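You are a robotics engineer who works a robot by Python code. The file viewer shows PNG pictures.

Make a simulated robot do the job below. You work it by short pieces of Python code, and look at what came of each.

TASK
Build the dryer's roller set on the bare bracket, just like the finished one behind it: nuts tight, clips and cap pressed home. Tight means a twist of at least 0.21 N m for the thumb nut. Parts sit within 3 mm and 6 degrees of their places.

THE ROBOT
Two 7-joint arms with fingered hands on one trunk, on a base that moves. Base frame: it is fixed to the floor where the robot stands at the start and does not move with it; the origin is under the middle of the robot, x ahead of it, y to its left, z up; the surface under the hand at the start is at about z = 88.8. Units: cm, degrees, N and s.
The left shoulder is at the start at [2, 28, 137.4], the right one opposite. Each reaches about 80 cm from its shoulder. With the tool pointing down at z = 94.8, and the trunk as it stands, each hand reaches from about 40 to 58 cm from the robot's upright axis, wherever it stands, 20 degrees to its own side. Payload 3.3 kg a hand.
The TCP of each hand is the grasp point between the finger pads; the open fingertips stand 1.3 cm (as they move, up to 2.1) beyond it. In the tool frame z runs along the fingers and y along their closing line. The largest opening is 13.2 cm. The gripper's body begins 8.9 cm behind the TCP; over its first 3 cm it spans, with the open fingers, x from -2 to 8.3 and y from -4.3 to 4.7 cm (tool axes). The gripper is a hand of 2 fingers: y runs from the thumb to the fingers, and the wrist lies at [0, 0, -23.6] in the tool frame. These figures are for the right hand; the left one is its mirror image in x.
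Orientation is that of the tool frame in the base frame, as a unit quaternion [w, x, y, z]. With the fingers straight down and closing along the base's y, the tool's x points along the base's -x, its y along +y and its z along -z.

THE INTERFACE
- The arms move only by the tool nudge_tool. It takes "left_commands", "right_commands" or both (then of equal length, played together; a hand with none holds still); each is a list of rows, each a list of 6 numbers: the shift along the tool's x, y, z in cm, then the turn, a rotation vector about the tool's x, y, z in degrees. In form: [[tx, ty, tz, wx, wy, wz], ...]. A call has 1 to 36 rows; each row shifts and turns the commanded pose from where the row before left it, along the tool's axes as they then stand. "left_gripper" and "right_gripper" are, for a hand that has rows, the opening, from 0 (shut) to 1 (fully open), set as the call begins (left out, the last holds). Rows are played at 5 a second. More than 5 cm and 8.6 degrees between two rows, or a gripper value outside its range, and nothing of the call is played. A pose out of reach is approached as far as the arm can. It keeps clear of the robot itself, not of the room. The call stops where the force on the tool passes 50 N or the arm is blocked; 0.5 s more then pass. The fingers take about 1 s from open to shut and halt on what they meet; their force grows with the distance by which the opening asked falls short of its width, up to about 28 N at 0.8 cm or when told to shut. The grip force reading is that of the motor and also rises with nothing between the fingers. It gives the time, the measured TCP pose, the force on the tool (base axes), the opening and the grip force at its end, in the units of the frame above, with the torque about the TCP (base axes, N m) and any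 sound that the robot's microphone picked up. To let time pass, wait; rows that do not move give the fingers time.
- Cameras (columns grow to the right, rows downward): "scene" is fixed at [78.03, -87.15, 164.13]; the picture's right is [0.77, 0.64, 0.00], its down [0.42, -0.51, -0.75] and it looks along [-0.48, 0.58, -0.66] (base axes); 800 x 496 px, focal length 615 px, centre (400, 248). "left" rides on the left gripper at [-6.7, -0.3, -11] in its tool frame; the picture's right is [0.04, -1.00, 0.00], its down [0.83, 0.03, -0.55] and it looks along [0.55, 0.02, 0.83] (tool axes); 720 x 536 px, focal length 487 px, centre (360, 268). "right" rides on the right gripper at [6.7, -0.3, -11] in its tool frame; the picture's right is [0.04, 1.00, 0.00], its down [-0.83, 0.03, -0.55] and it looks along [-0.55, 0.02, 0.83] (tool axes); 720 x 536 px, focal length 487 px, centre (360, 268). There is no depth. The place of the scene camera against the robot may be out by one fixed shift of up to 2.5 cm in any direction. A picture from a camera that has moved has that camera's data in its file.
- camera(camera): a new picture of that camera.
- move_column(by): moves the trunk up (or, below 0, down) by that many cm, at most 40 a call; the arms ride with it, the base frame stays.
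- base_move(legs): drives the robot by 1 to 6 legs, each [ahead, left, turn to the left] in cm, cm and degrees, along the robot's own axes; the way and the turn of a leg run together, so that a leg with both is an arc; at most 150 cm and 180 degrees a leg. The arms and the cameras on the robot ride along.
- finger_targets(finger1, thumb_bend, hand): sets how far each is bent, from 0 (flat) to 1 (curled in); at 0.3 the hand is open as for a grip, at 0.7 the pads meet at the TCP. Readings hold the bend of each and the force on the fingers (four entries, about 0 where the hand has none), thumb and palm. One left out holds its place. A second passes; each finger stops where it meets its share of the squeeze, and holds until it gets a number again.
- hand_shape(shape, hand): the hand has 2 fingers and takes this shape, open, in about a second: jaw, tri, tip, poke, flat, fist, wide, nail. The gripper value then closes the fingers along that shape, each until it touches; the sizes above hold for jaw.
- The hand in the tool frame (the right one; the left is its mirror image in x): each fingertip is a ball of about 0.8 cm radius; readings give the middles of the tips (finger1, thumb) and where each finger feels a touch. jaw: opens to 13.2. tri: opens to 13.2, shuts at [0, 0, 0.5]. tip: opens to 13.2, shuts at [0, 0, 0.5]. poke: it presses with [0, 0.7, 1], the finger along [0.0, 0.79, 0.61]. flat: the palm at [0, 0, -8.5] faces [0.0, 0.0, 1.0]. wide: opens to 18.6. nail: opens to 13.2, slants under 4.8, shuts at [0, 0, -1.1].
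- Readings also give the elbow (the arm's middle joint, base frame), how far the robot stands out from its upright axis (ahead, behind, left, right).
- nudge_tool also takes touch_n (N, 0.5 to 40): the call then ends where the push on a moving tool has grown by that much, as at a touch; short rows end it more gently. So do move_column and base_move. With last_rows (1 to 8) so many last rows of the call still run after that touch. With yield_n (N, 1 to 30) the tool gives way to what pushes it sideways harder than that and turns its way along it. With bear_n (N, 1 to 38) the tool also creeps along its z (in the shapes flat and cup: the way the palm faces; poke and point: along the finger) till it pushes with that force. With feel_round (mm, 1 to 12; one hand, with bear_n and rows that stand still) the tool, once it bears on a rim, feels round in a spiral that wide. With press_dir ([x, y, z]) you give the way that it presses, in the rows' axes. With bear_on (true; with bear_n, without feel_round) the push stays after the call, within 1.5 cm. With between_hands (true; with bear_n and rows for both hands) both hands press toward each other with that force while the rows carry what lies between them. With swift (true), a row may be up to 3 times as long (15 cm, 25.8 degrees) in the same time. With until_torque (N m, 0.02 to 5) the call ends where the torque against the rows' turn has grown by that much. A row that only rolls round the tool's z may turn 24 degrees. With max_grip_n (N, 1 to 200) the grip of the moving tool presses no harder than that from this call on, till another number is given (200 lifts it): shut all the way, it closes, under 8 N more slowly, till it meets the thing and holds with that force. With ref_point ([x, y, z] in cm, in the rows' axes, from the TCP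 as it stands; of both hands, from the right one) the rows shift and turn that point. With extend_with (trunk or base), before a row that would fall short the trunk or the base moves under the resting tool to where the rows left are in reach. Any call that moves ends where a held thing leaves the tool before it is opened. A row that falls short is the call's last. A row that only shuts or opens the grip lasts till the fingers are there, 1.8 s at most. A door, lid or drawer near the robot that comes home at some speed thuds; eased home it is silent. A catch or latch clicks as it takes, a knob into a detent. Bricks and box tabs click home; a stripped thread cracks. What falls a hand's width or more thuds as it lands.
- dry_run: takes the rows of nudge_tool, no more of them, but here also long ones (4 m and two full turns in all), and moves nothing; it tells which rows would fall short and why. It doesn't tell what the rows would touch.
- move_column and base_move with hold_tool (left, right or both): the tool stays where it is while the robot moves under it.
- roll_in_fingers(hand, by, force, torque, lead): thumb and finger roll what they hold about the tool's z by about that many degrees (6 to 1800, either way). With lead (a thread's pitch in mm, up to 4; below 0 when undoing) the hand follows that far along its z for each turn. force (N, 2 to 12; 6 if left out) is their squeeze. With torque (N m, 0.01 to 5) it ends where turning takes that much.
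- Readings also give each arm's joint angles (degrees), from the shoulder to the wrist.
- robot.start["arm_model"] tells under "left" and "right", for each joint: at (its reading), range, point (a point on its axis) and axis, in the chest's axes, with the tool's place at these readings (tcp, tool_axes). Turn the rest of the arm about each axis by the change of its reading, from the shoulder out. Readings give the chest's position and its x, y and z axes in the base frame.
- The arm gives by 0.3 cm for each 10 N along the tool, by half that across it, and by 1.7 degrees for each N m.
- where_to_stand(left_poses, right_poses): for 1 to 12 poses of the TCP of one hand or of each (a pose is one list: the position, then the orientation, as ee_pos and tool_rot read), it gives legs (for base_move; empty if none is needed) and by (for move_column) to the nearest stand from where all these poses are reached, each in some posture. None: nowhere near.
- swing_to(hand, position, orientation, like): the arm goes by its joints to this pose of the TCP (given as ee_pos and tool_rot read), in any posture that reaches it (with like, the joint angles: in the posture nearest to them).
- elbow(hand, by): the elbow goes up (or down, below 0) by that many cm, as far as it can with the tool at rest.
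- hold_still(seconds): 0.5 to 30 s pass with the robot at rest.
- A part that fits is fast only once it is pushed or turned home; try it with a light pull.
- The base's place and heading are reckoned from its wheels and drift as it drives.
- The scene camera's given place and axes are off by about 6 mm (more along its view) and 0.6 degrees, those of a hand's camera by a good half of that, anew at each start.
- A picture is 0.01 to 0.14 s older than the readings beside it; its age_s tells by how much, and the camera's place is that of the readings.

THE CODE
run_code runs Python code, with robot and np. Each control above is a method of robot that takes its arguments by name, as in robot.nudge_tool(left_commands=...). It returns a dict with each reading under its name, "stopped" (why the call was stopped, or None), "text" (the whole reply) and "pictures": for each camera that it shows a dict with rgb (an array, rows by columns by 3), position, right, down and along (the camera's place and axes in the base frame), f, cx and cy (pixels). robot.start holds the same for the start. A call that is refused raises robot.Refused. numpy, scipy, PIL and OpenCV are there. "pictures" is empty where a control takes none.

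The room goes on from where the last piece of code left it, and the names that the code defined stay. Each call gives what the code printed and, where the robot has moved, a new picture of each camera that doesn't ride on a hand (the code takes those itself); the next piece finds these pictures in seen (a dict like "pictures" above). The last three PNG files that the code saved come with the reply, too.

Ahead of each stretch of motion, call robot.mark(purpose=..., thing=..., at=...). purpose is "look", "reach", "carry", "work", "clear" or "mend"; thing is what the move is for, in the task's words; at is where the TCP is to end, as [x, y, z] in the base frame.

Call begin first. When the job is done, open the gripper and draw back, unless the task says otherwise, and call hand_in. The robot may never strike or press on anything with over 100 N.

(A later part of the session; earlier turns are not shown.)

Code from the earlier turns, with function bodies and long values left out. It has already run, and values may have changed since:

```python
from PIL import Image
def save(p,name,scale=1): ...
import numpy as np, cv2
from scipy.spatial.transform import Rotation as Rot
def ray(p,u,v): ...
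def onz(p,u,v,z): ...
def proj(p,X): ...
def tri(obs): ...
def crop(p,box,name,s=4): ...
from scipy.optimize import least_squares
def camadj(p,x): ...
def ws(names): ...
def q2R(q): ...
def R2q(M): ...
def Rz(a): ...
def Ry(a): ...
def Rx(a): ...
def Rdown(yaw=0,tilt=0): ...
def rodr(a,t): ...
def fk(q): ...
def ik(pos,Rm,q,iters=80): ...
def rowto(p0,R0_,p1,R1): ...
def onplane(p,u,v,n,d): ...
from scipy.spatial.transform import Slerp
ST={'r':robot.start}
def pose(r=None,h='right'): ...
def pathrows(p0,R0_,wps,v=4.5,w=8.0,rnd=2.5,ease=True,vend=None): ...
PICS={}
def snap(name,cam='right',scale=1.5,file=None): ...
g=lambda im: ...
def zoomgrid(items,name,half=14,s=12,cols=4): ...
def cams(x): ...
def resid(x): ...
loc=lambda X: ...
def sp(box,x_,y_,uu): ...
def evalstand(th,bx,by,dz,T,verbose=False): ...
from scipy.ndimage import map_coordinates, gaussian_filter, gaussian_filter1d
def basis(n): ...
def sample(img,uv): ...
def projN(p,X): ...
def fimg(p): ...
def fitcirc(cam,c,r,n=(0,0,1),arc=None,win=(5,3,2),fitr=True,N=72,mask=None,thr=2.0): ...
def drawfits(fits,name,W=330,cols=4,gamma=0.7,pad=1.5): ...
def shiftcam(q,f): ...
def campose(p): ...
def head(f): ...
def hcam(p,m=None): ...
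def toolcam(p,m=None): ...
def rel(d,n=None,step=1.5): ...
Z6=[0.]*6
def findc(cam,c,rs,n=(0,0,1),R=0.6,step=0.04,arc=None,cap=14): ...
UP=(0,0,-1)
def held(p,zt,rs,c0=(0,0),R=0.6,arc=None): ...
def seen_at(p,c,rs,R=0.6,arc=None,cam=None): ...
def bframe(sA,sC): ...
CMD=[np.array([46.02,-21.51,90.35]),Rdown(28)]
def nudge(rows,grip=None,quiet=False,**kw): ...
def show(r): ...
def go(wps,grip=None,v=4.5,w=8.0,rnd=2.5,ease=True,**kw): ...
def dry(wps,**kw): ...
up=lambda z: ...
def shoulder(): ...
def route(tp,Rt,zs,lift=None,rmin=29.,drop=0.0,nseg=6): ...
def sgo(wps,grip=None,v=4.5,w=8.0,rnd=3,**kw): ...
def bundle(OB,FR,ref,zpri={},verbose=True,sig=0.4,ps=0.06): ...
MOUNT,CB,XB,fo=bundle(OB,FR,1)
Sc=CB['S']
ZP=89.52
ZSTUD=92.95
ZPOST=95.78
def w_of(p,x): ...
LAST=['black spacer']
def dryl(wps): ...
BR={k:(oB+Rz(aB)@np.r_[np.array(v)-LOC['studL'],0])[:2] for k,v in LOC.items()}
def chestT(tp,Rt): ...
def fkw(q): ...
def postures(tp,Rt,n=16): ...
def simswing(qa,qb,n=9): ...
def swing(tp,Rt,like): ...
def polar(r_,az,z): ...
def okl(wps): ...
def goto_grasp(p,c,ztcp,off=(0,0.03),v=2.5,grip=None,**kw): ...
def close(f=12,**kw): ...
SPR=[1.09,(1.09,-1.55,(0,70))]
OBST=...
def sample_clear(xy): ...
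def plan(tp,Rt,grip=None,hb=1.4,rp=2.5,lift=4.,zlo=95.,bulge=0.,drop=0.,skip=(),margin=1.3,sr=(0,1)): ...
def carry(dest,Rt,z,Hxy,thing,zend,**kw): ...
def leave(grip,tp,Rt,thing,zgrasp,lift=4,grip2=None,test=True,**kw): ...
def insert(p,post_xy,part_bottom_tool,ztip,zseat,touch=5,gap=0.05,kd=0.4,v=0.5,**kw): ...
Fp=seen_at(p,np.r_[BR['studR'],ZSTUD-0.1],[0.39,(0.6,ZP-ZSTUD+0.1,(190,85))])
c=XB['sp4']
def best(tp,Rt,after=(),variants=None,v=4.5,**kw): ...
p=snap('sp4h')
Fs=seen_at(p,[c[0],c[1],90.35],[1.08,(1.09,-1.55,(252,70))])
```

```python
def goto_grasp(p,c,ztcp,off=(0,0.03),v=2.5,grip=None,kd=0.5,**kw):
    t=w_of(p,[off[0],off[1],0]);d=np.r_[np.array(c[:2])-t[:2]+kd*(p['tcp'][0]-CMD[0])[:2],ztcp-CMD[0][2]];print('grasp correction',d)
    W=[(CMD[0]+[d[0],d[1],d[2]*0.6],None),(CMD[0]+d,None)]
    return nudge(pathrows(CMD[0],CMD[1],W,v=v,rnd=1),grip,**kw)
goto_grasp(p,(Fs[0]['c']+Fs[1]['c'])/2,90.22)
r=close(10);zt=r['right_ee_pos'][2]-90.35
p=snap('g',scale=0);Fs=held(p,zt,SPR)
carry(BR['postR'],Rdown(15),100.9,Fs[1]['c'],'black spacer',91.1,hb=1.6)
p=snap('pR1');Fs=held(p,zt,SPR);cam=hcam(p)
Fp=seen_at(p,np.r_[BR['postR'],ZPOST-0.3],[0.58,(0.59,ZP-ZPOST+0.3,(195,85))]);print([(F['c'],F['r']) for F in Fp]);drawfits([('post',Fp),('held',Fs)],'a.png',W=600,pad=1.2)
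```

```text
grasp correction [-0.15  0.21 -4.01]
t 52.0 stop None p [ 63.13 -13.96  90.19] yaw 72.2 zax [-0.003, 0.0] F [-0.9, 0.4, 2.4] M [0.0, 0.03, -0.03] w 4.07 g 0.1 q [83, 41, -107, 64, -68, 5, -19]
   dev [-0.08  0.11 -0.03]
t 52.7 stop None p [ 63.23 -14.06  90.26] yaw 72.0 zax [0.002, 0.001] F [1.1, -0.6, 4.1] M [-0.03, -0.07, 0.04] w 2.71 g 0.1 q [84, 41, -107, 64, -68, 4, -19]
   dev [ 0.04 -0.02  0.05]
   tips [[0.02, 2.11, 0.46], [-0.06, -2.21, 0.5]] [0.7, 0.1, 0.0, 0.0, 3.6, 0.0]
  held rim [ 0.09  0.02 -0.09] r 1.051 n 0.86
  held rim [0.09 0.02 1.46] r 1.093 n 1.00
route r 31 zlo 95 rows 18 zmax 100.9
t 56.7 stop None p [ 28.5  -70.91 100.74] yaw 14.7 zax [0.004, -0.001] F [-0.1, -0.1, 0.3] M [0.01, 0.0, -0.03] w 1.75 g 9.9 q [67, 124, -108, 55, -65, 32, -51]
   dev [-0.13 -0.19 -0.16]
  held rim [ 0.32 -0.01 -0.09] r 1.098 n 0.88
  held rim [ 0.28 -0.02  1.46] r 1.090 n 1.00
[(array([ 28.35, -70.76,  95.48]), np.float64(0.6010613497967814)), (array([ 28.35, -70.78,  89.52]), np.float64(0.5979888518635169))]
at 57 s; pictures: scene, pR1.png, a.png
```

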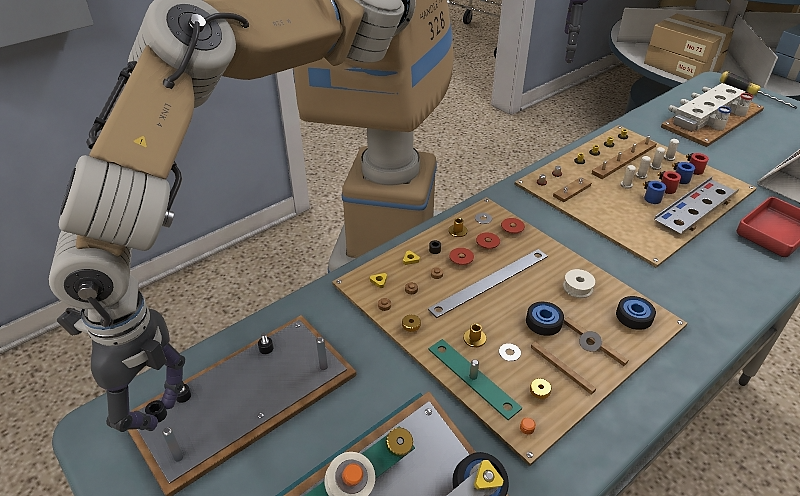

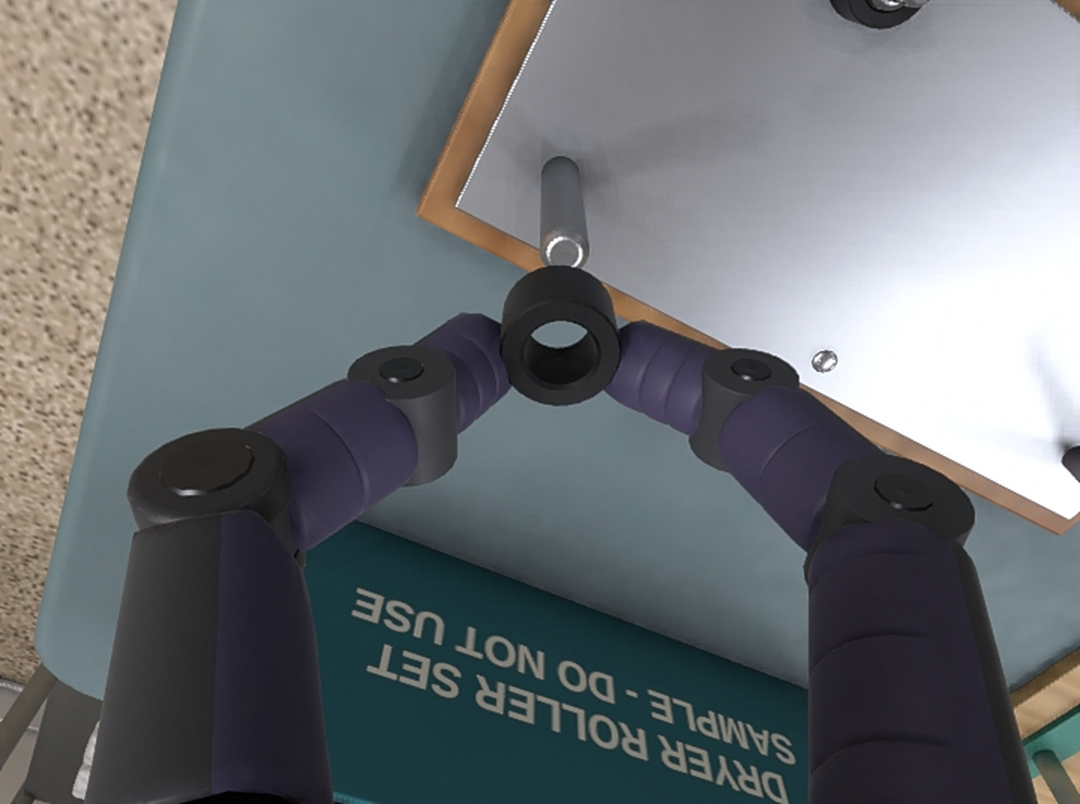

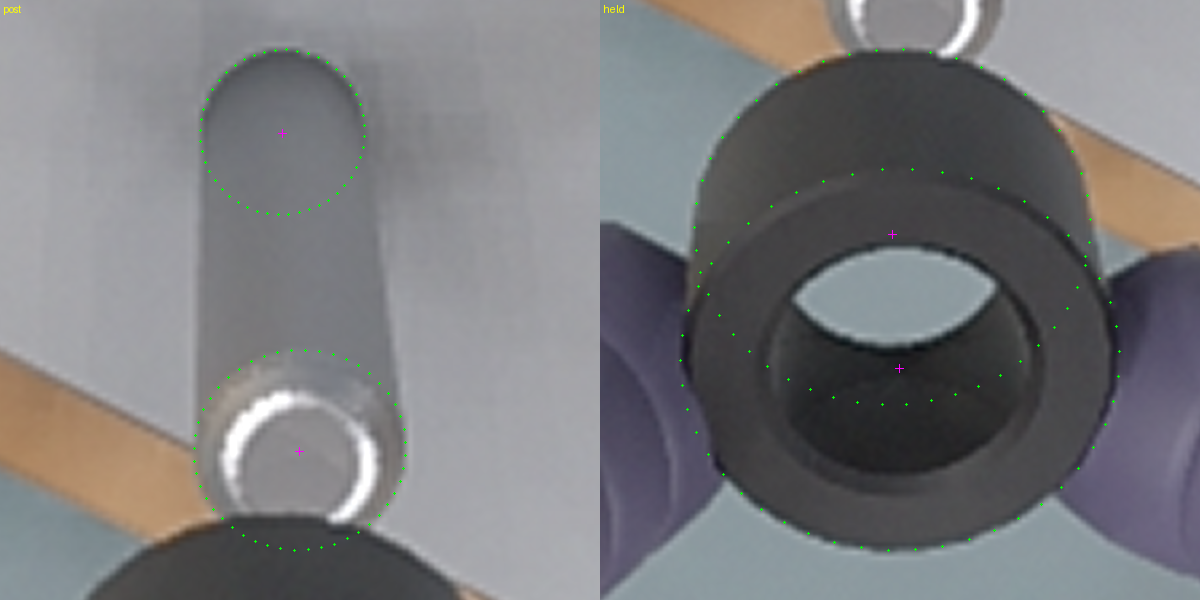

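```python
def close(f=12,n=1,**kw):
    r=nudge([Z6]*n,grip=0,max_grip_n=f,**kw)
    if r['right_grasp_force']<0.35*min(f,12): r=nudge([Z6]*3)
    print('   tips',r['right_fingertips'],r['right_finger forces'])
    assert r['right_grasp_force']>0.3*min(f,12),'no grip'
    return r
Fs=held(p,0.0,SPR)
BR['postR']=np.array([28.38,-70.72])
insert(p,(Fp[0]['c']+Fp[1]['c'])/2,Fs[1]['c'],ZPOST,ZP,gap=0.05)
p=snap('pR2');held(p,0.0,SPR);print(ST['r']['right_finger forces'])
```

```text
held rim [0.23 0.   0.  ] r 1.072 n 0.90
  held rim [ 0.23 -0.02  1.55] r 1.098 n 1.00
correction [0.06 0.22] bottom z 99.19 dev [-0.1  -0.14 -0.12]
t 61.1 stop None p [ 28.46 -70.52  91.16] yaw 14.7 zax [0.004, -0.003] F [2.7, 0.5, -0.1] M [-0.03, -0.01, 0.0] w 1.72 g 9.7 q [88, 119, -133, 48, -53, 29, -48]
   dev [-0.16  0.09 -0.03]
  held rim [0.2  0.02 0.  ] r 1.074 n 0.68
  held rim [ 0.22 -0.    1.55] r 1.110 n 0.93
[8.6, 0.0, 0.1, 0.0, 8.7, 0.1]
at 61 s; pictures: scene, pR2.png
```

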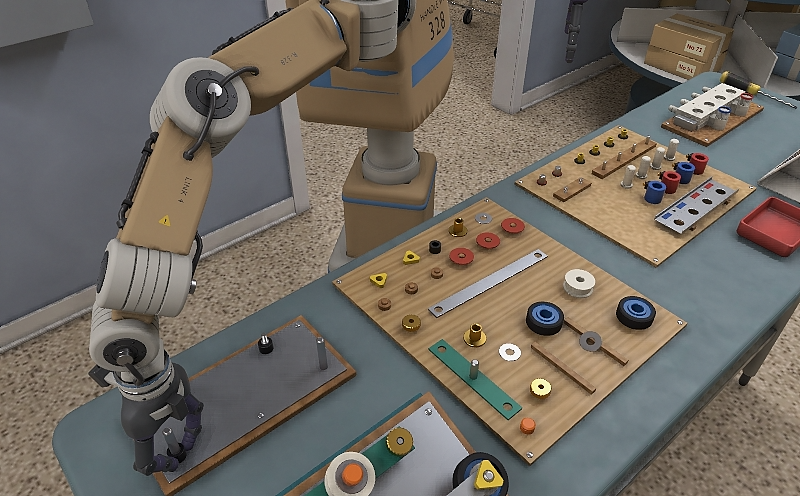

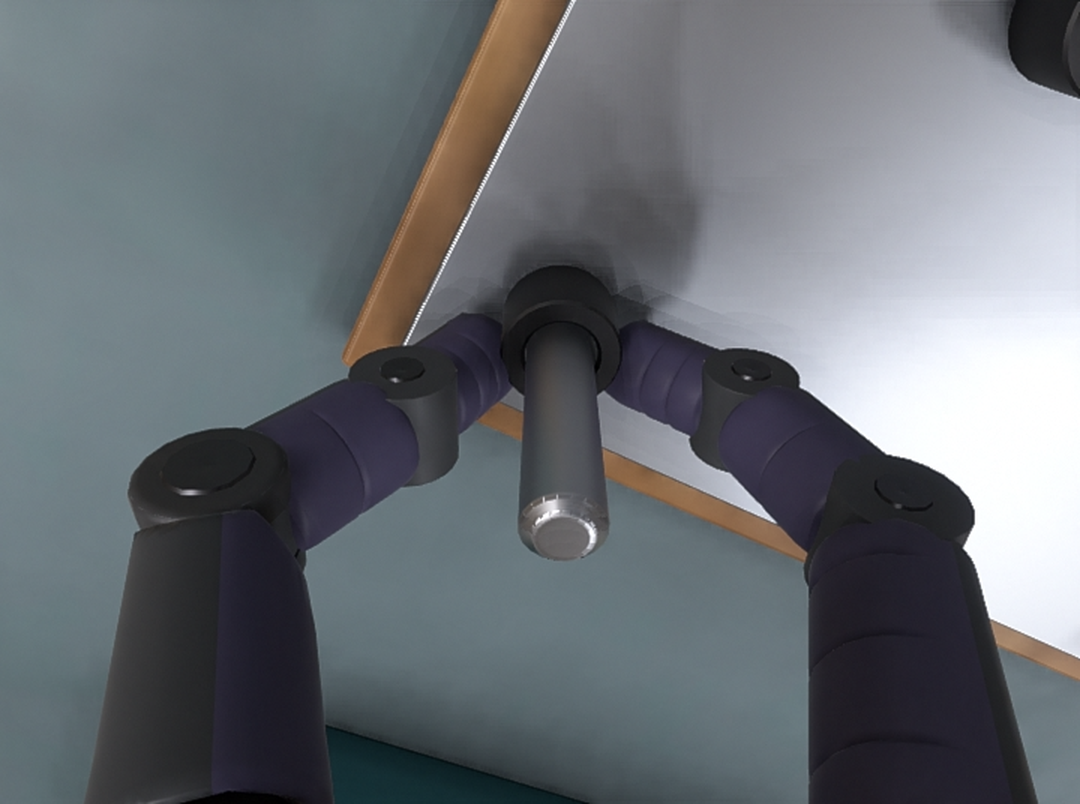

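```python
red1=onz(Sc,513,224.7,89.68);print(red1)
def shape(s):
    r=robot.hand_shape(shape=s,hand='right');ST['r']=r;show(r);print('   tips',r['right_fingertips']);return r
tp=np.r_[red1[:2],94.0]
rows=best(tp,Rdown(60),after=[(np.r_[tp[:2],90.2],None),([50,-10,95],None),([62,-14,91],None)],lift=7)
print([w_[0].round(1).tolist() for w_ in ST['W']])
```

```text
[37.37 -1.25 89.68]
Traceback (most recent call last):
  File "code45", line 5, in <module>
    rows=best(tp,Rdown(60),after=[(np.r_[tp[:2],90.2],None),([50,-10,95],None),([62,-14,91],None)],lift=7)
  File "code42", line 14, in best
    raise RuntimeError('no route')
RuntimeError: no route
at 61 s; pictures: none, as the robot has not moved
```

```python
def arcpath(a,b,rc):
    s=np.linspace(0,1,121);ra,rb=np.linalg.norm(a),np.linalg.norm(b);aa,ab=np.arctan2(a[1],a[0]),np.arctan2(b[1],b[0]);D=abs(ab-aa)
    if rc is None: return a+(b-a)*s[:,None]
    ta=np.arccos(rc/ra) if ra>rc else 0;tb=np.arccos(rc/rb) if rb>rc else 0
    if ta+tb>=D: return a+(b-a)*s[:,None]
    x=s*D;r_=np.full_like(s,rc)
    if ra>rc: m=x<ta;r_[m]=rc/np.cos(ta-x[m])
    else: r_-=(rc-ra)*np.clip(1-x/min(0.6,(D-tb)*(1 if rb>rc else .5)),0,1)**2
    if rb>rc: m=(D-x)<tb;r_[m]=rc/np.cos(tb-(D-x[m]))
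    else: r_-=(rc-rb)*np.clip(1-(D-x)/min(0.6,(D-ta)*(1 if ra>rc else .5)),0,1)**2
    az=aa+(ab-aa)*s;return r_[:,None]*np.stack([np.cos(az),np.sin(az)],1)
def plan(tp,Rt,hb=1.4,rp=2.5,lift=4.,zlo=95.,rc=31.,drop=0.,skip=(),margin=1.3,sr=(0,1)):
    sh=shoulder()[:2];p0=CMD[0];tp=np.array(tp,float)
    xy=sh+arcpath(p0[:2]-sh,tp[:2]-sh,rc);dl=np.r_[0,np.cumsum(np.linalg.norm(np.diff(xy,axis=0),axis=1))]
    z0=p0[2]+lift;z1=tp[2]+drop
    zr=np.minimum(zlo,np.minimum(z0+0.7*dl,z1+0.5*(dl[-1]-dl)))
    for k,(x_,y_,ro,zt) in OBST.items():
        if k in skip: continue
        near=np.hypot(xy[:,0]-x_,xy[:,1]-y_)<ro+max(rp,4.0)+1.5
        zr[near]=np.maximum(zr[near],zt+hb+margin)
    zr[0]=max(zr[0],z0);zr[-1]=max(zr[-1],z1)
    z=np.max(zr[None,:]-0.35*np.abs(dl[:,None]-dl[None,:]),axis=1)
    if min(sample_clear(q) for q in xy)<7.5: print('  near sample',rc);return None
    sl=Slerp([0,1],Rot.from_matrix(np.array([CMD[1],Rt])))
    n=max(1,int(round(dl[-1]/4.5)));W=[]
    for d in np.linspace(0,dl[-1],n+1):
        ss=np.clip((d/max(dl[-1],1e-6)-sr[0])/(sr[1]-sr[0]),0,1)
        W.append((np.array([np.interp(d,dl,xy[:,0]),np.interp(d,dl,xy[:,1]),np.interp(d,dl,z)]),sl(ss).as_matrix()))
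    if W[0][0][2]-p0[2]<0.05: W=W[1:]
    if W[-1][0][2]-tp[2]>0.05: W.append((tp,Rt))
    else: W[-1]=(tp,Rt)
    return W
def best(tp,Rt,after=(),variants=None,v=4.5,**kw):
    for rc,zlo in variants or ((29,95),(31,95),(27,95),(33,95),(29,94),(31,94),(27,94),(25,94),(33,94),(29,97),(31,97),(33,97),(27,96),(31,99),(35,98)):
        W=plan(tp,Rt,rc=rc,zlo=zlo,**kw)
        if W is None: continue
        rows=pathrows(CMD[0],CMD[1],W,v,8,2.5);ex=[];p,Rm=np.array(tp,float),Rt
        for q,Rn in after:
            Rn=Rm if Rn is None else Rn;ex.append(rowto(p,Rm,np.array(q,float),Rn));p,Rm=np.array(q,float),Rn
        t=robot.dry_run(right_commands=rows+ex)['text'].split('\n')[0]
        if t.startswith('every'): print('route r',rc,'zlo',zlo,'rows',len(rows),'zmax %.1f'%max(w_[0][2] for w_ in W));ST['W']=W;return rows
        print('  no',rc,zlo,len(rows),t[t.find('('):][:100])
    raise RuntimeError('no route')
rows=best(tp,Rdown(60),after=[(np.r_[tp[:2],90.2],None),([50,-10,95],None),([62,-14,91],None)],lift=7)
print([w_[0].round(1).tolist() for w_ in ST['W']])
```

```text
route r 29 zlo 95 rows 21 zmax 98.5
[[28.6, -70.6, 98.5], [30.6, -66.5, 98.5], [32.6, -62.4, 97.3], [34.6, -58.3, 95.9], [36.6, -54.2, 97.5], [38.6, -50.1, 98.5], [40.6, -45.9, 97.1], [42.6, -41.8, 95.5], [44.6, -37.7, 95.4], [46.5, -33.6, 95.9], [47.9, -29.3, 95.5], [48.6, -24.7, 95.0], [48.5, -20.2, 95.0], [47.8, -15.7, 95.0], [46.3, -11.4, 95.0], [44.0, -7.4, 95.0], [41.0, -4.0, 95.0], [37.4, -1.2, 94.3], [37.4, -1.2, 94.0]]
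at 61 s; pictures: scene
```

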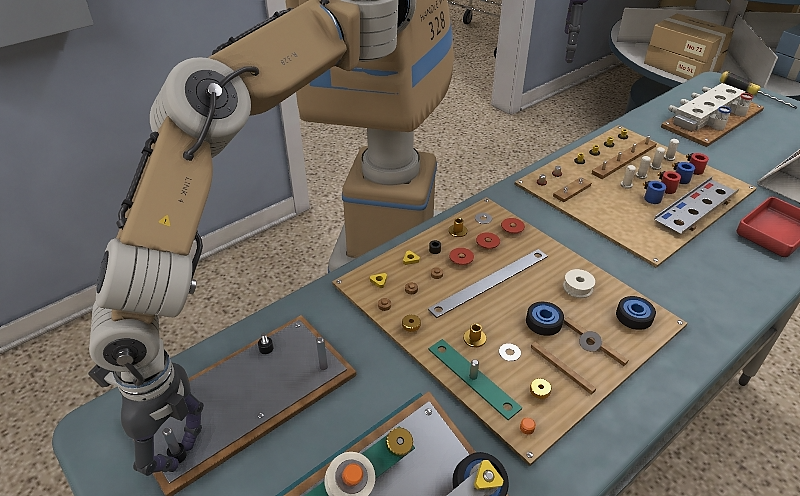

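```python
_plan=plan
def plan(*a,**k):
    W=_plan(*a,**k)
    if W is None: return W
    z=np.array([w_[0][2] for w_ in W]);z=np.minimum(np.maximum.accumulate(z),np.maximum.accumulate(z[::-1])[::-1])
    W=[(np.r_[w_[0][:2],zz],w_[1]) for w_,zz in zip(W,z)]
    if len(W)>2 and np.linalg.norm(W[-1][0]-W[-2][0])<1.0: W.pop(-2)
    return W
rows=best(tp,Rdown(60),after=[(np.r_[tp[:2],90.2],None),([50,-10,95],None),([62,-14,91],None)],lift=7)
robot.mark(purpose='clear',thing='black spacer',at=[28.4,-70.6,98.5])
shape('nail')
robot.mark(purpose='reach',thing='red washer',at=[37.4,-1.2,90.2]);LAST[0]='red washer'
r=nudge(rows,0.43);print(r['right_fingertips'],r['right_shape'])
p=snap('red1h');Fs=seen_at(p,red1,[2.2,0.65]);print([(F['c'],F['r']) for F in Fs]);drawfits([('red',Fs)],'a.png',W=500)
```

```text
route r 29 zlo 95 rows 21 zmax 98.5
t 62.0 stop None p [ 28.56 -70.73  91.08] yaw 14.7 zax [0.004, -0.001] F [0.9, 0.4, 0.0] M [0.0, 0.0, -0.02] w 12.5 g 0.0 q [88, 119, -134, 47, -53, 30, -48]
   tips [[0.01, 7.1, 0.71], [0.0, -7.15, 0.65]]
t 67.3 stop None p [37.45 -1.3  94.01] yaw 59.8 zax [-0.005, 0.004] F [0.1, 0.0, 0.2] M [0.01, -0.03, -0.01] w 5.68 g 0.1 q [91, 21, -113, 123, -70, -11, 68]
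   dev [ 0.08 -0.05  0.01]
[[0.07, 3.6, -0.44], [0.02, -3.67, -0.57]] nail
[(array([37.29, -1.29, 89.68]), np.float64(2.205094964375244)), (array([37.29, -1.3 , 89.68]), np.float64(0.6486701542234208))]
at 67 s; pictures: scene, red1h.png, a.png
```

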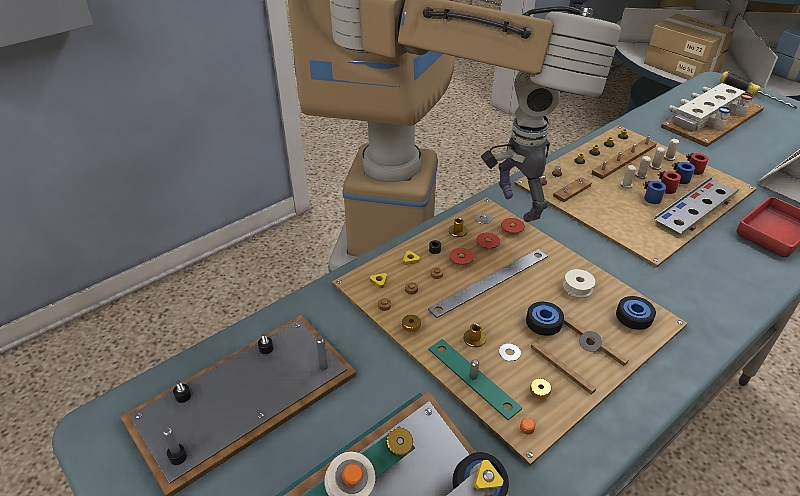

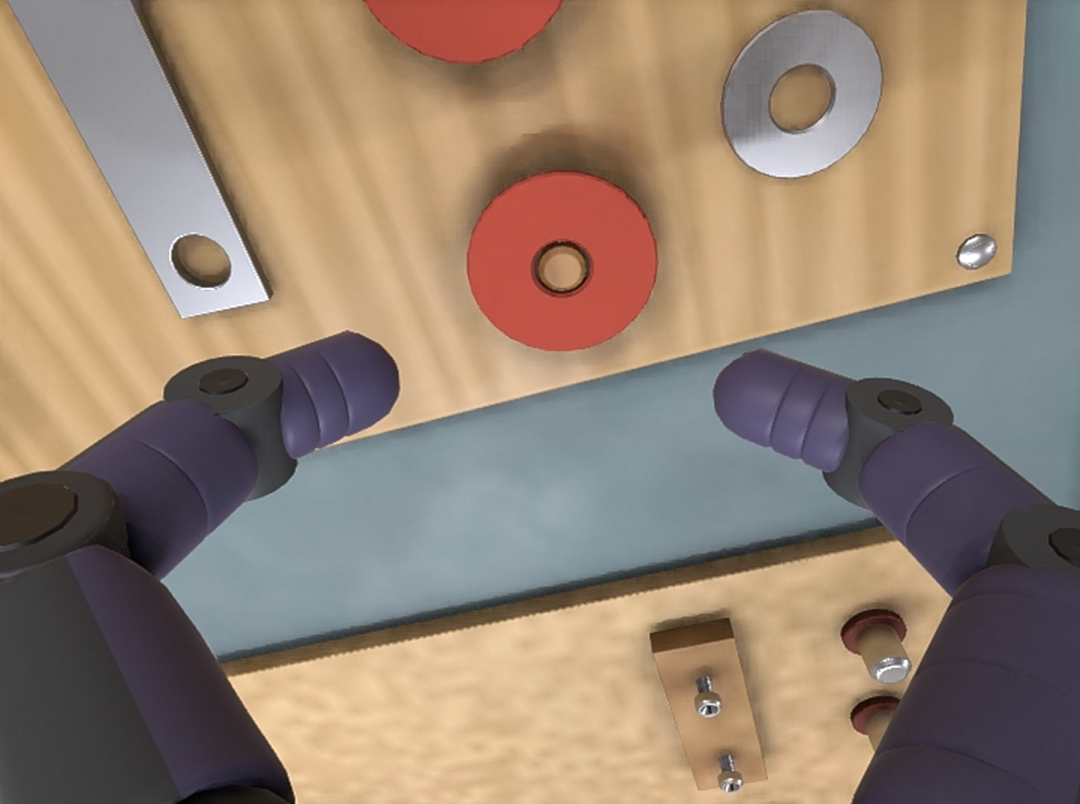

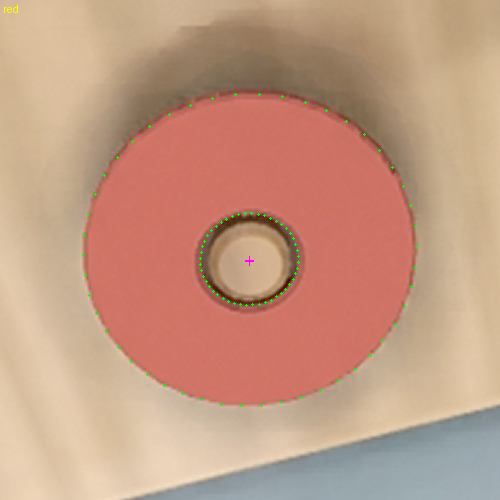

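```python
r=goto_grasp(p,Fs[1]['c'],89.35,off=(0,-0.02),grip=0.39);print(r['right_fingertips'])
r=nudge([Z6]*3,bear_n=3);print(r['right_fingertips'],r['right_finger forces'])
p=snap('red1d',scale=0)
Fs=seen_at(p,red1,[2.2,0.65]);print(pose()[1].T@(Fs[1]['c']-pose()[0]))
r=nudge([Z6]*5,grip=0,max_grip_n=5,bear_n=3);print(r['right_fingertips'],r['right_finger forces'])
p=snap('red1g')
```

```text
grasp correction [-0.14 -0.01 -4.65]
t 68.7 stop None p [36.94 -1.19 89.48] yaw 59.8 zax [-0.005, 0.001] F [0.0, -0.4, 0.1] M [-0.03, -0.01, -0.02] w 5.14 g 0.1 q [84, 20, -116, 116, -67, -17, 63]
   dev [-0.3   0.08  0.13]
[[0.09, 3.22, -0.74], [0.01, -3.4, -0.91]]
t 69.8 stop None p [37.06 -1.3  89.24] yaw 59.8 zax [-0.005, 0.001] F [0.0, 0.1, 0.6] M [0.0, -0.02, -0.03] w 5.14 g 0.0 q [84, 20, -116, 116, -67, -18, 62]
   dev [-0.11 -0.05 -0.14]
[[0.09, 3.22, -0.74], [0.01, -3.4, -0.91]] [0.0, 0.0, 0.1, 0.1, 0.0, 0.1]
[-0.21 -0.26 -0.44]
t 71.5 stop None p [36.96 -1.34 89.14] yaw 59.8 zax [-0.004, 0.002] F [1.7, -0.6, 3.9] M [-0.03, 0.01, 0.01] w 3.72 g 4.8 q [84, 20, -116, 116, -67, -18, 62]
   dev [-0.1  -0.04 -0.1 ]
[[0.02, 2.59, -1.03], [0.06, -2.73, -1.11]] [4.5, 0.0, 0.0, 0.1, 6.0, 0.1]
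at 72 s; pictures: scene, red1g.png
```

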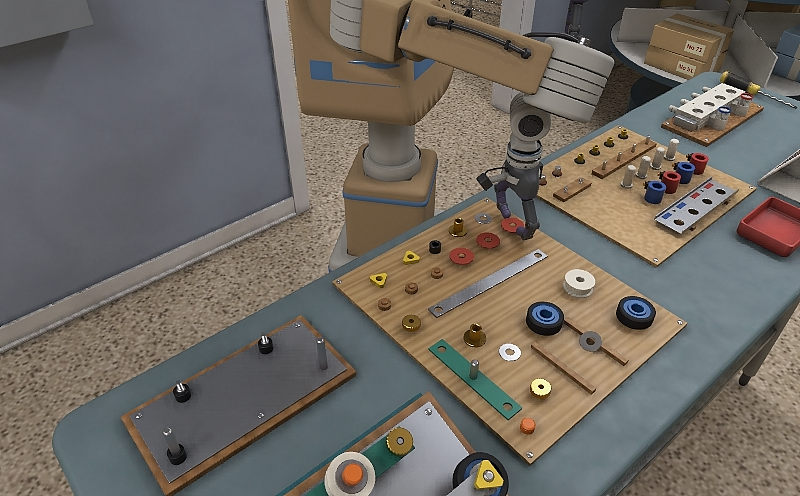

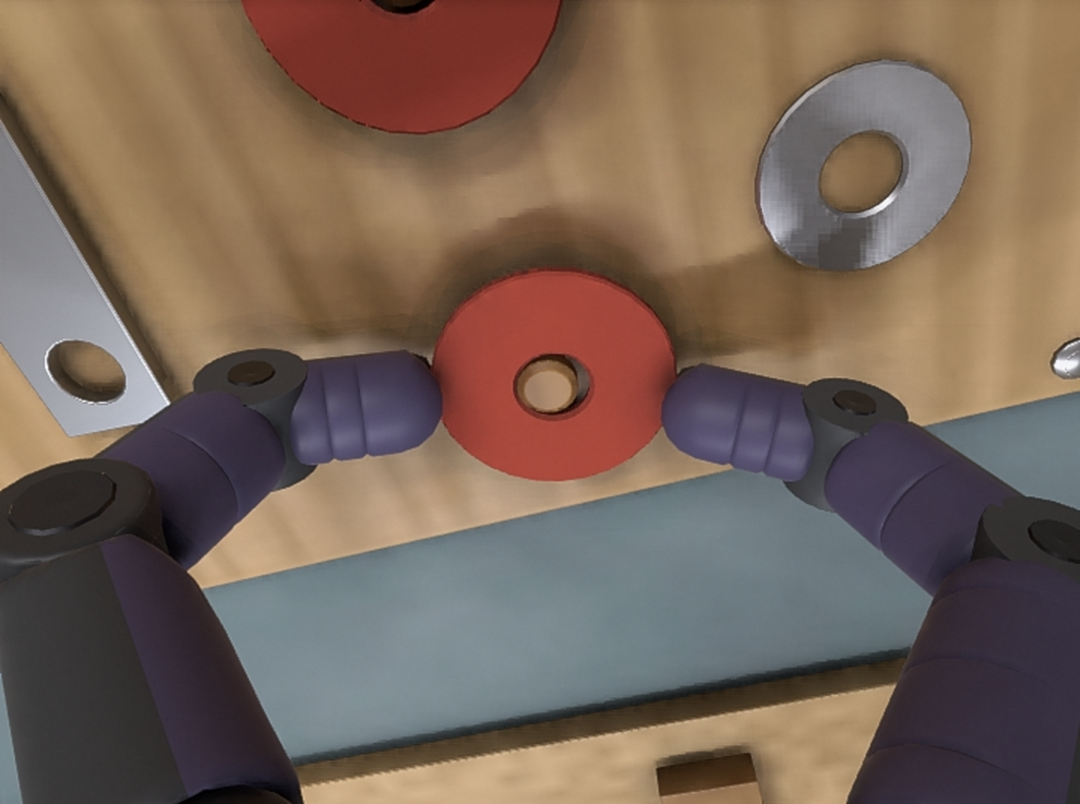

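```python
p=PICS['red1g']
im=Image.fromarray((255*(p['rgb']/255.)**0.55).astype(np.uint8))
out=Image.new('RGB',(1500,1400))
out.paste(im.crop((245,215,320,320)).resize((750,1050),Image.BICUBIC),(0,0));out.paste(im.crop((420,220,495,325)).resize((750,1050),Image.BICUBIC),(750,0))
s_=robot.camera(camera='scene')['pictures']['scene']
out.paste(Image.fromarray(s_['rgb']).crop((470,205,570,245)).resize((875,350),Image.BICUBIC),(0,1050));out.save('a.png')
p=PICS['red1d'];im=Image.fromarray((255*(p['rgb']/255.)**0.55).astype(np.uint8));im.crop((150,170,600,330)).resize((1575,560),Image.BICUBIC).save('b.png')
```

```text
at 72 s; pictures: a.png, b.png
```

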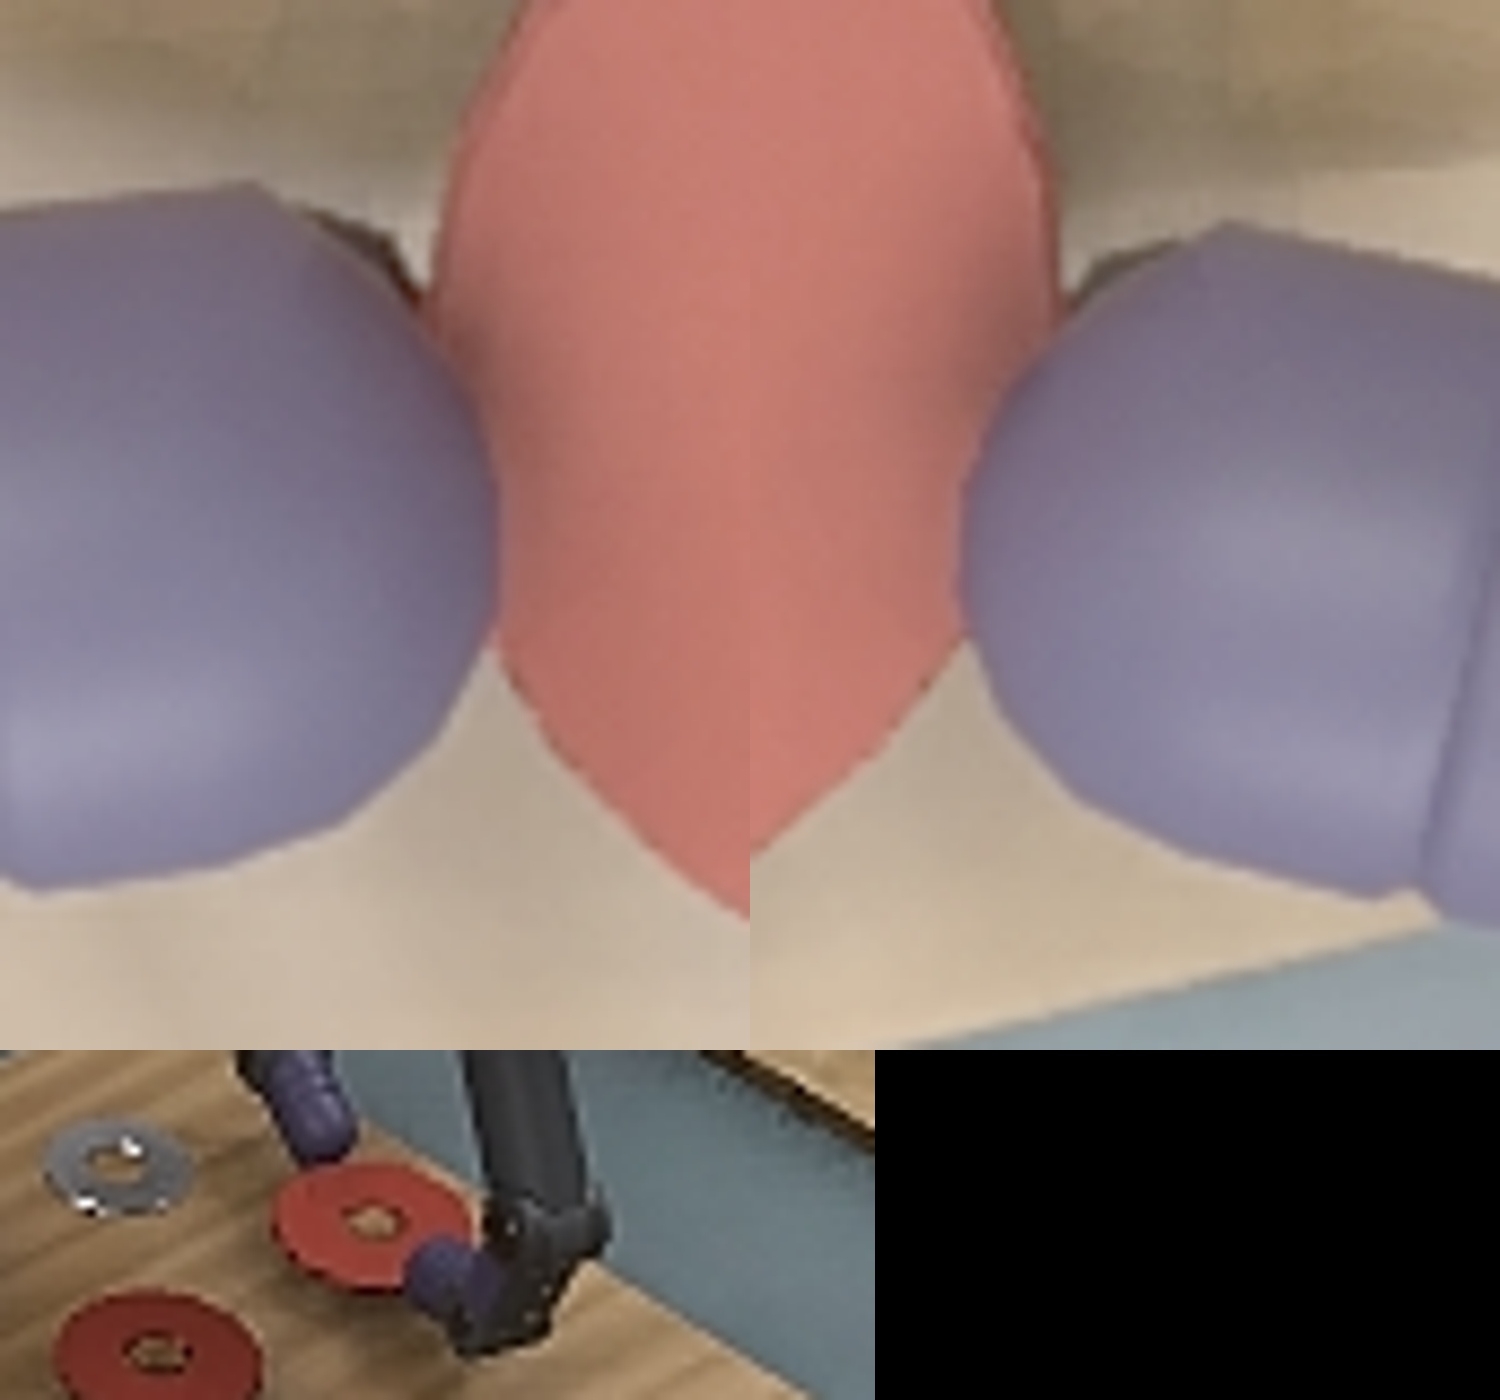

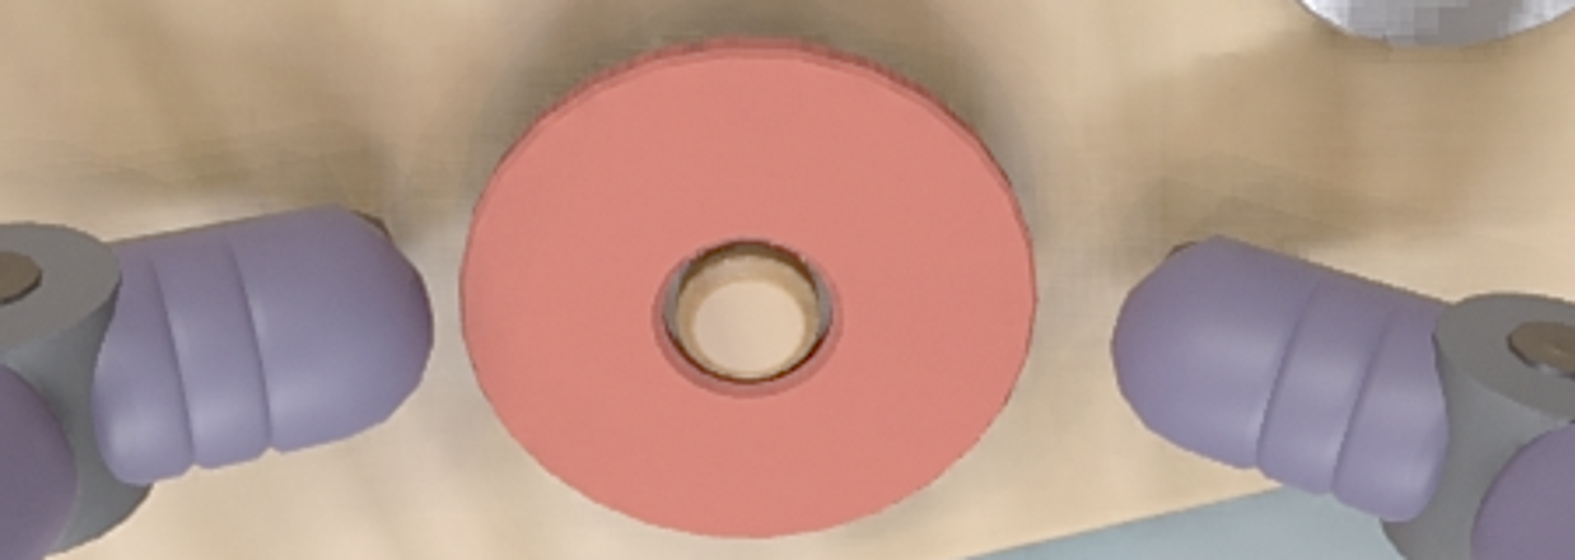

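```python
robot.mark(purpose='carry',thing='red washer',at=[28.4,-70.7,90.9])
r=nudge([[0,0,-0.5,0,0,0],[0,0,-0.8,0,0,0],[0,0,-0.8,0,0,0]]);print(r['right_fingertips'],r['right_finger forces'])
def fit5(p,c,rims,n0=UP,tool=True,win=(4,3,2,1.5),N=72,cam=None,prior=0.5):
    """fit centre (3) and tilt (2) of coaxial rims [(r,dz,arc)] of known radii"""
    cam=cam or (toolcam(p) if tool else hcam(p));img=fimg(cam);c0=np.array(c,float);a0,b0,n0=basis(n0);x=np.zeros(5)
    def model(x):
        Rm=Rot.from_rotvec(x[3]*a0+x[4]*b0).as_matrix();a,b,n=Rm@a0,Rm@b0,Rm@n0;out=[];tg=[]
        for r_,dz,ar in rims:
            th=np.arange(N)*2*np.pi/N
            if ar is not None:
                keep=np.zeros(N,bool)
                for ac,hw in (ar if isinstance(ar,list) else [ar]): keep|=np.abs((np.degrees(th)-ac+180)%360-180)<=hw
                th=th[keep]
            out.append(c0+x[:3]+dz*n+r_*(np.cos(th)[:,None]*a+np.sin(th)[:,None]*b));tg.append(-np.sin(th)[:,None]*a+np.cos(th)[:,None]*b)
        return np.vstack(out),np.vstack(tg),n
    for w in win:
        X,Tg,n=model(x);uv=projN(cam,X);tg=projN(cam,X+.01*Tg)-uv;tg/=np.linalg.norm(tg,axis=1)[:,None];nr=np.stack([tg[:,1],-tg[:,0]],1)
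        s=np.arange(-w-1,w+1.01,0.25)
        pr=np.mean([sample(img,uv[:,None]+nr[:,None]*s[None,:,None]+tg[:,None]*k) for k in(-.7,0,.7)],0)
        g=np.linalg.norm(gaussian_filter1d(pr,2.5,axis=1,order=1),axis=2)*4
        gw=g*np.exp(-0.5*(s/(w*0.9))**2); gw[:,np.abs(s)>w]=0;gw[:,1:-1]*=(g[:,1:-1]>=g[:,:-2])&(g[:,1:-1]>=g[:,2:])
        i=gw.argmax(1);k=np.arange(len(i));E=uv+nr*s[i][:,None];ok=gw[k,i]>2
        so=least_squares(lambda x:np.r_[((projN(cam,model(x)[0][ok])-E[ok])*nr[ok]).sum(1),x[2]/prior*0.5,x[3:]/0.3*0.5],x,loss='cauchy',f_scale=0.6);x=so.x
    n=model(x)[2];c=c0+x[:3]
    print('  fit5 c',c,'tilt toward x,y (deg)',np.degrees(n[:2]).round(1),'inliers %.2f'%((np.abs(so.fun)<0.8).sum()/len(ok)))
    return c,n,[dict(c=c+dz*n,r=r_,nrm=n,cam=cam) for r_,dz,ar in rims]
REDR=[(2.2,0,(180,65)),(2.2,-0.3,(0,60)),(0.72,0,None)]
p=PICS['red1g'];c,n,F1=fit5(p,[-0.2,-0.1,-0.54],REDR)
p=snap('red1l');c,n,F2=fit5(p,c,REDR);drawfits([('g',F1),('l',F2)],'a.png',W=700)
```

```text
t 72.5 stop None p [37.   -1.33 91.47] yaw 59.8 zax [-0.005, 0.004] F [0.0, -0.9, -0.8] M [0.02, -0.02, -0.03] w 3.66 g 4.8 q [87, 20, -114, 120, -69, -15, 65]
   dev [0.03 0.02 0.23]
[[0.02, 2.59, -1.03], [0.06, -2.73, -1.11]] [4.0, 0.0, 0.0, 0.0, 4.0, 0.1]
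  fit5 c [-0.27 -0.11 -0.33] tilt toward x,y (deg) [-1.6  0.1] inliers 0.87
  fit5 c [-0.15 -0.07 -0.42] tilt toward x,y (deg) [-2.1  0.7] inliers 0.92
at 72 s; pictures: scene, red1l.png, a.png
```

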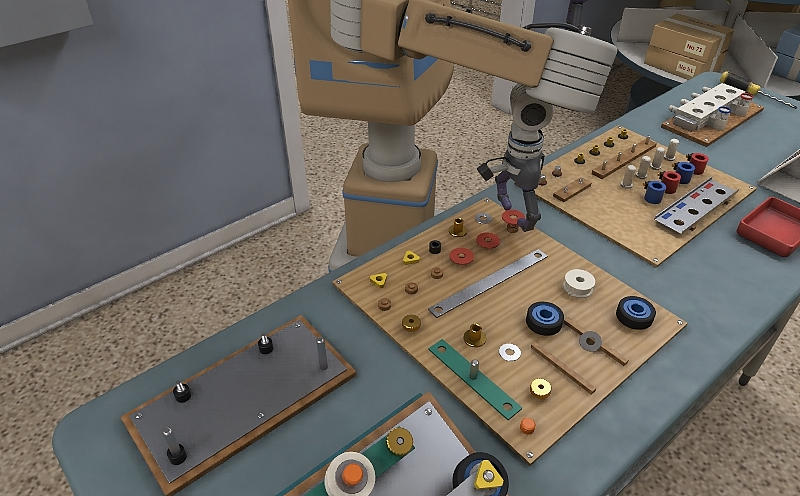

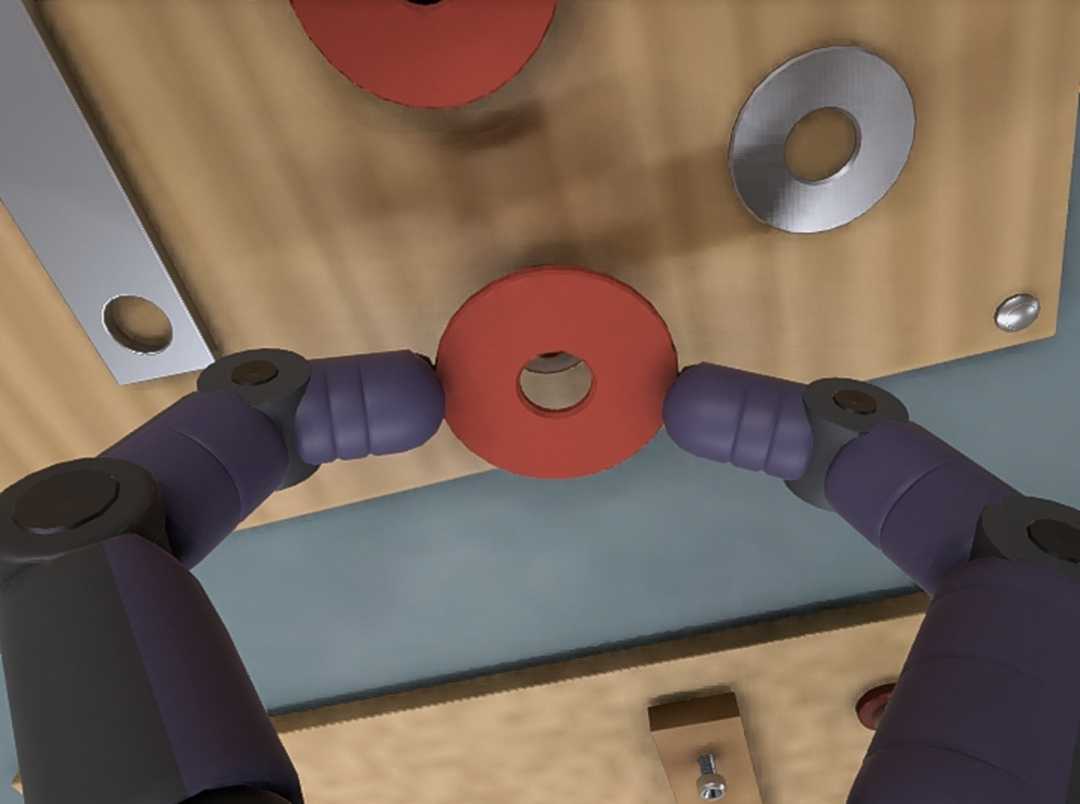

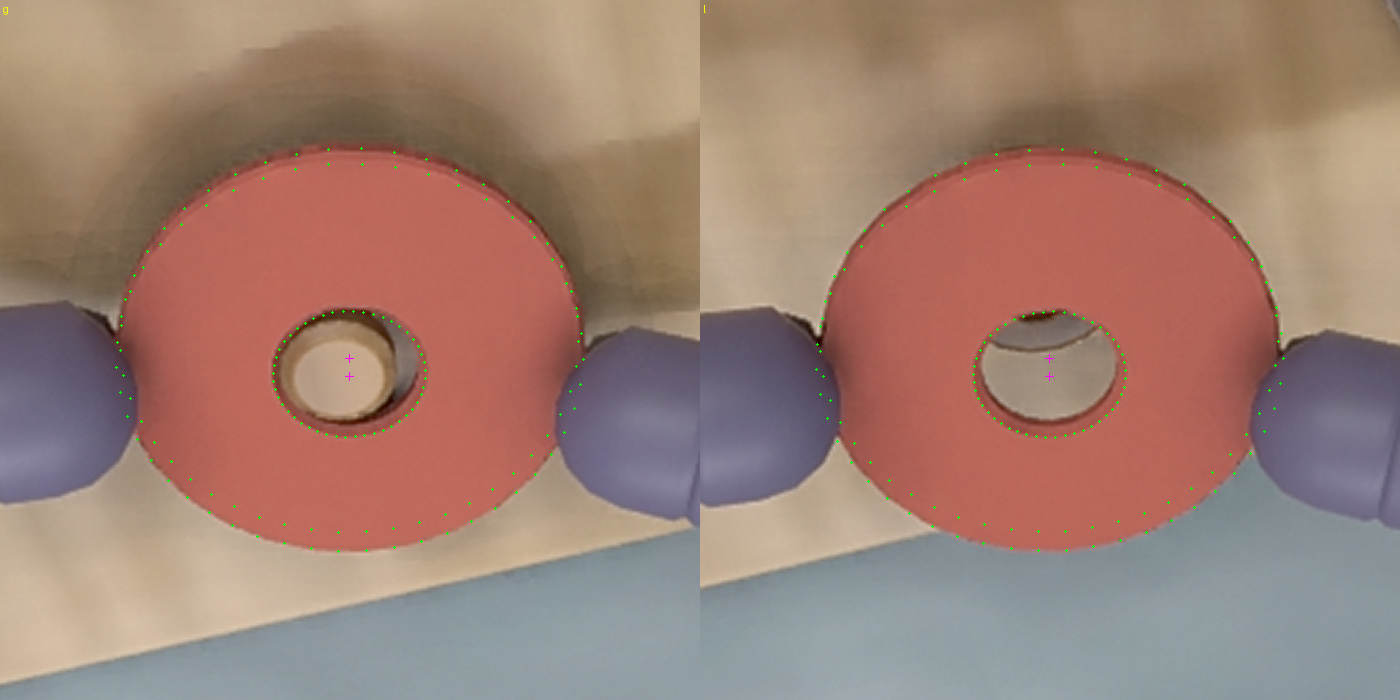

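```python
carry(BR['postR'],Rdown(15),97.7,c,'red washer',91.0,hb=0.4,lift=1.5)
p=snap('pR3');c,n,F2=fit5(p,c,REDR)
Fp=seen_at(p,np.r_[BR['postR'],ZP],[(1.095,0,(195,80)),(1.07,1.55,[(195,40),(105,25),(285,25)])]);print([(F['c'],F['r']) for F in Fp]);drawfits([('post',Fp),('held',F2)],'a.png',W=600,pad=1.6)
```

```text
route r 29 zlo 95 rows 20 zmax 97.7
t 77.8 stop None p [ 28.49 -70.71  97.63] yaw 15.3 zax [0.005, -0.007] F [-0.2, 1.1, -0.6] M [-0.02, 0.01, 0.01] w 3.65 g 5.1 q [70, 124, -116, 57, -56, 32, -46]
   dev [ 0.27 -0.01 -0.07]
  fit5 c [-0.22 -0.09 -0.33] tilt toward x,y (deg) [-0.6  0.5] inliers 0.93
[(array([ 28.35, -70.75,  89.52]), np.float64(1.098531149167569)), (array([ 28.37, -70.75,  91.07]), np.float64(1.0790227096338343))]
at 78 s; pictures: scene, pR3.png, a.png
```

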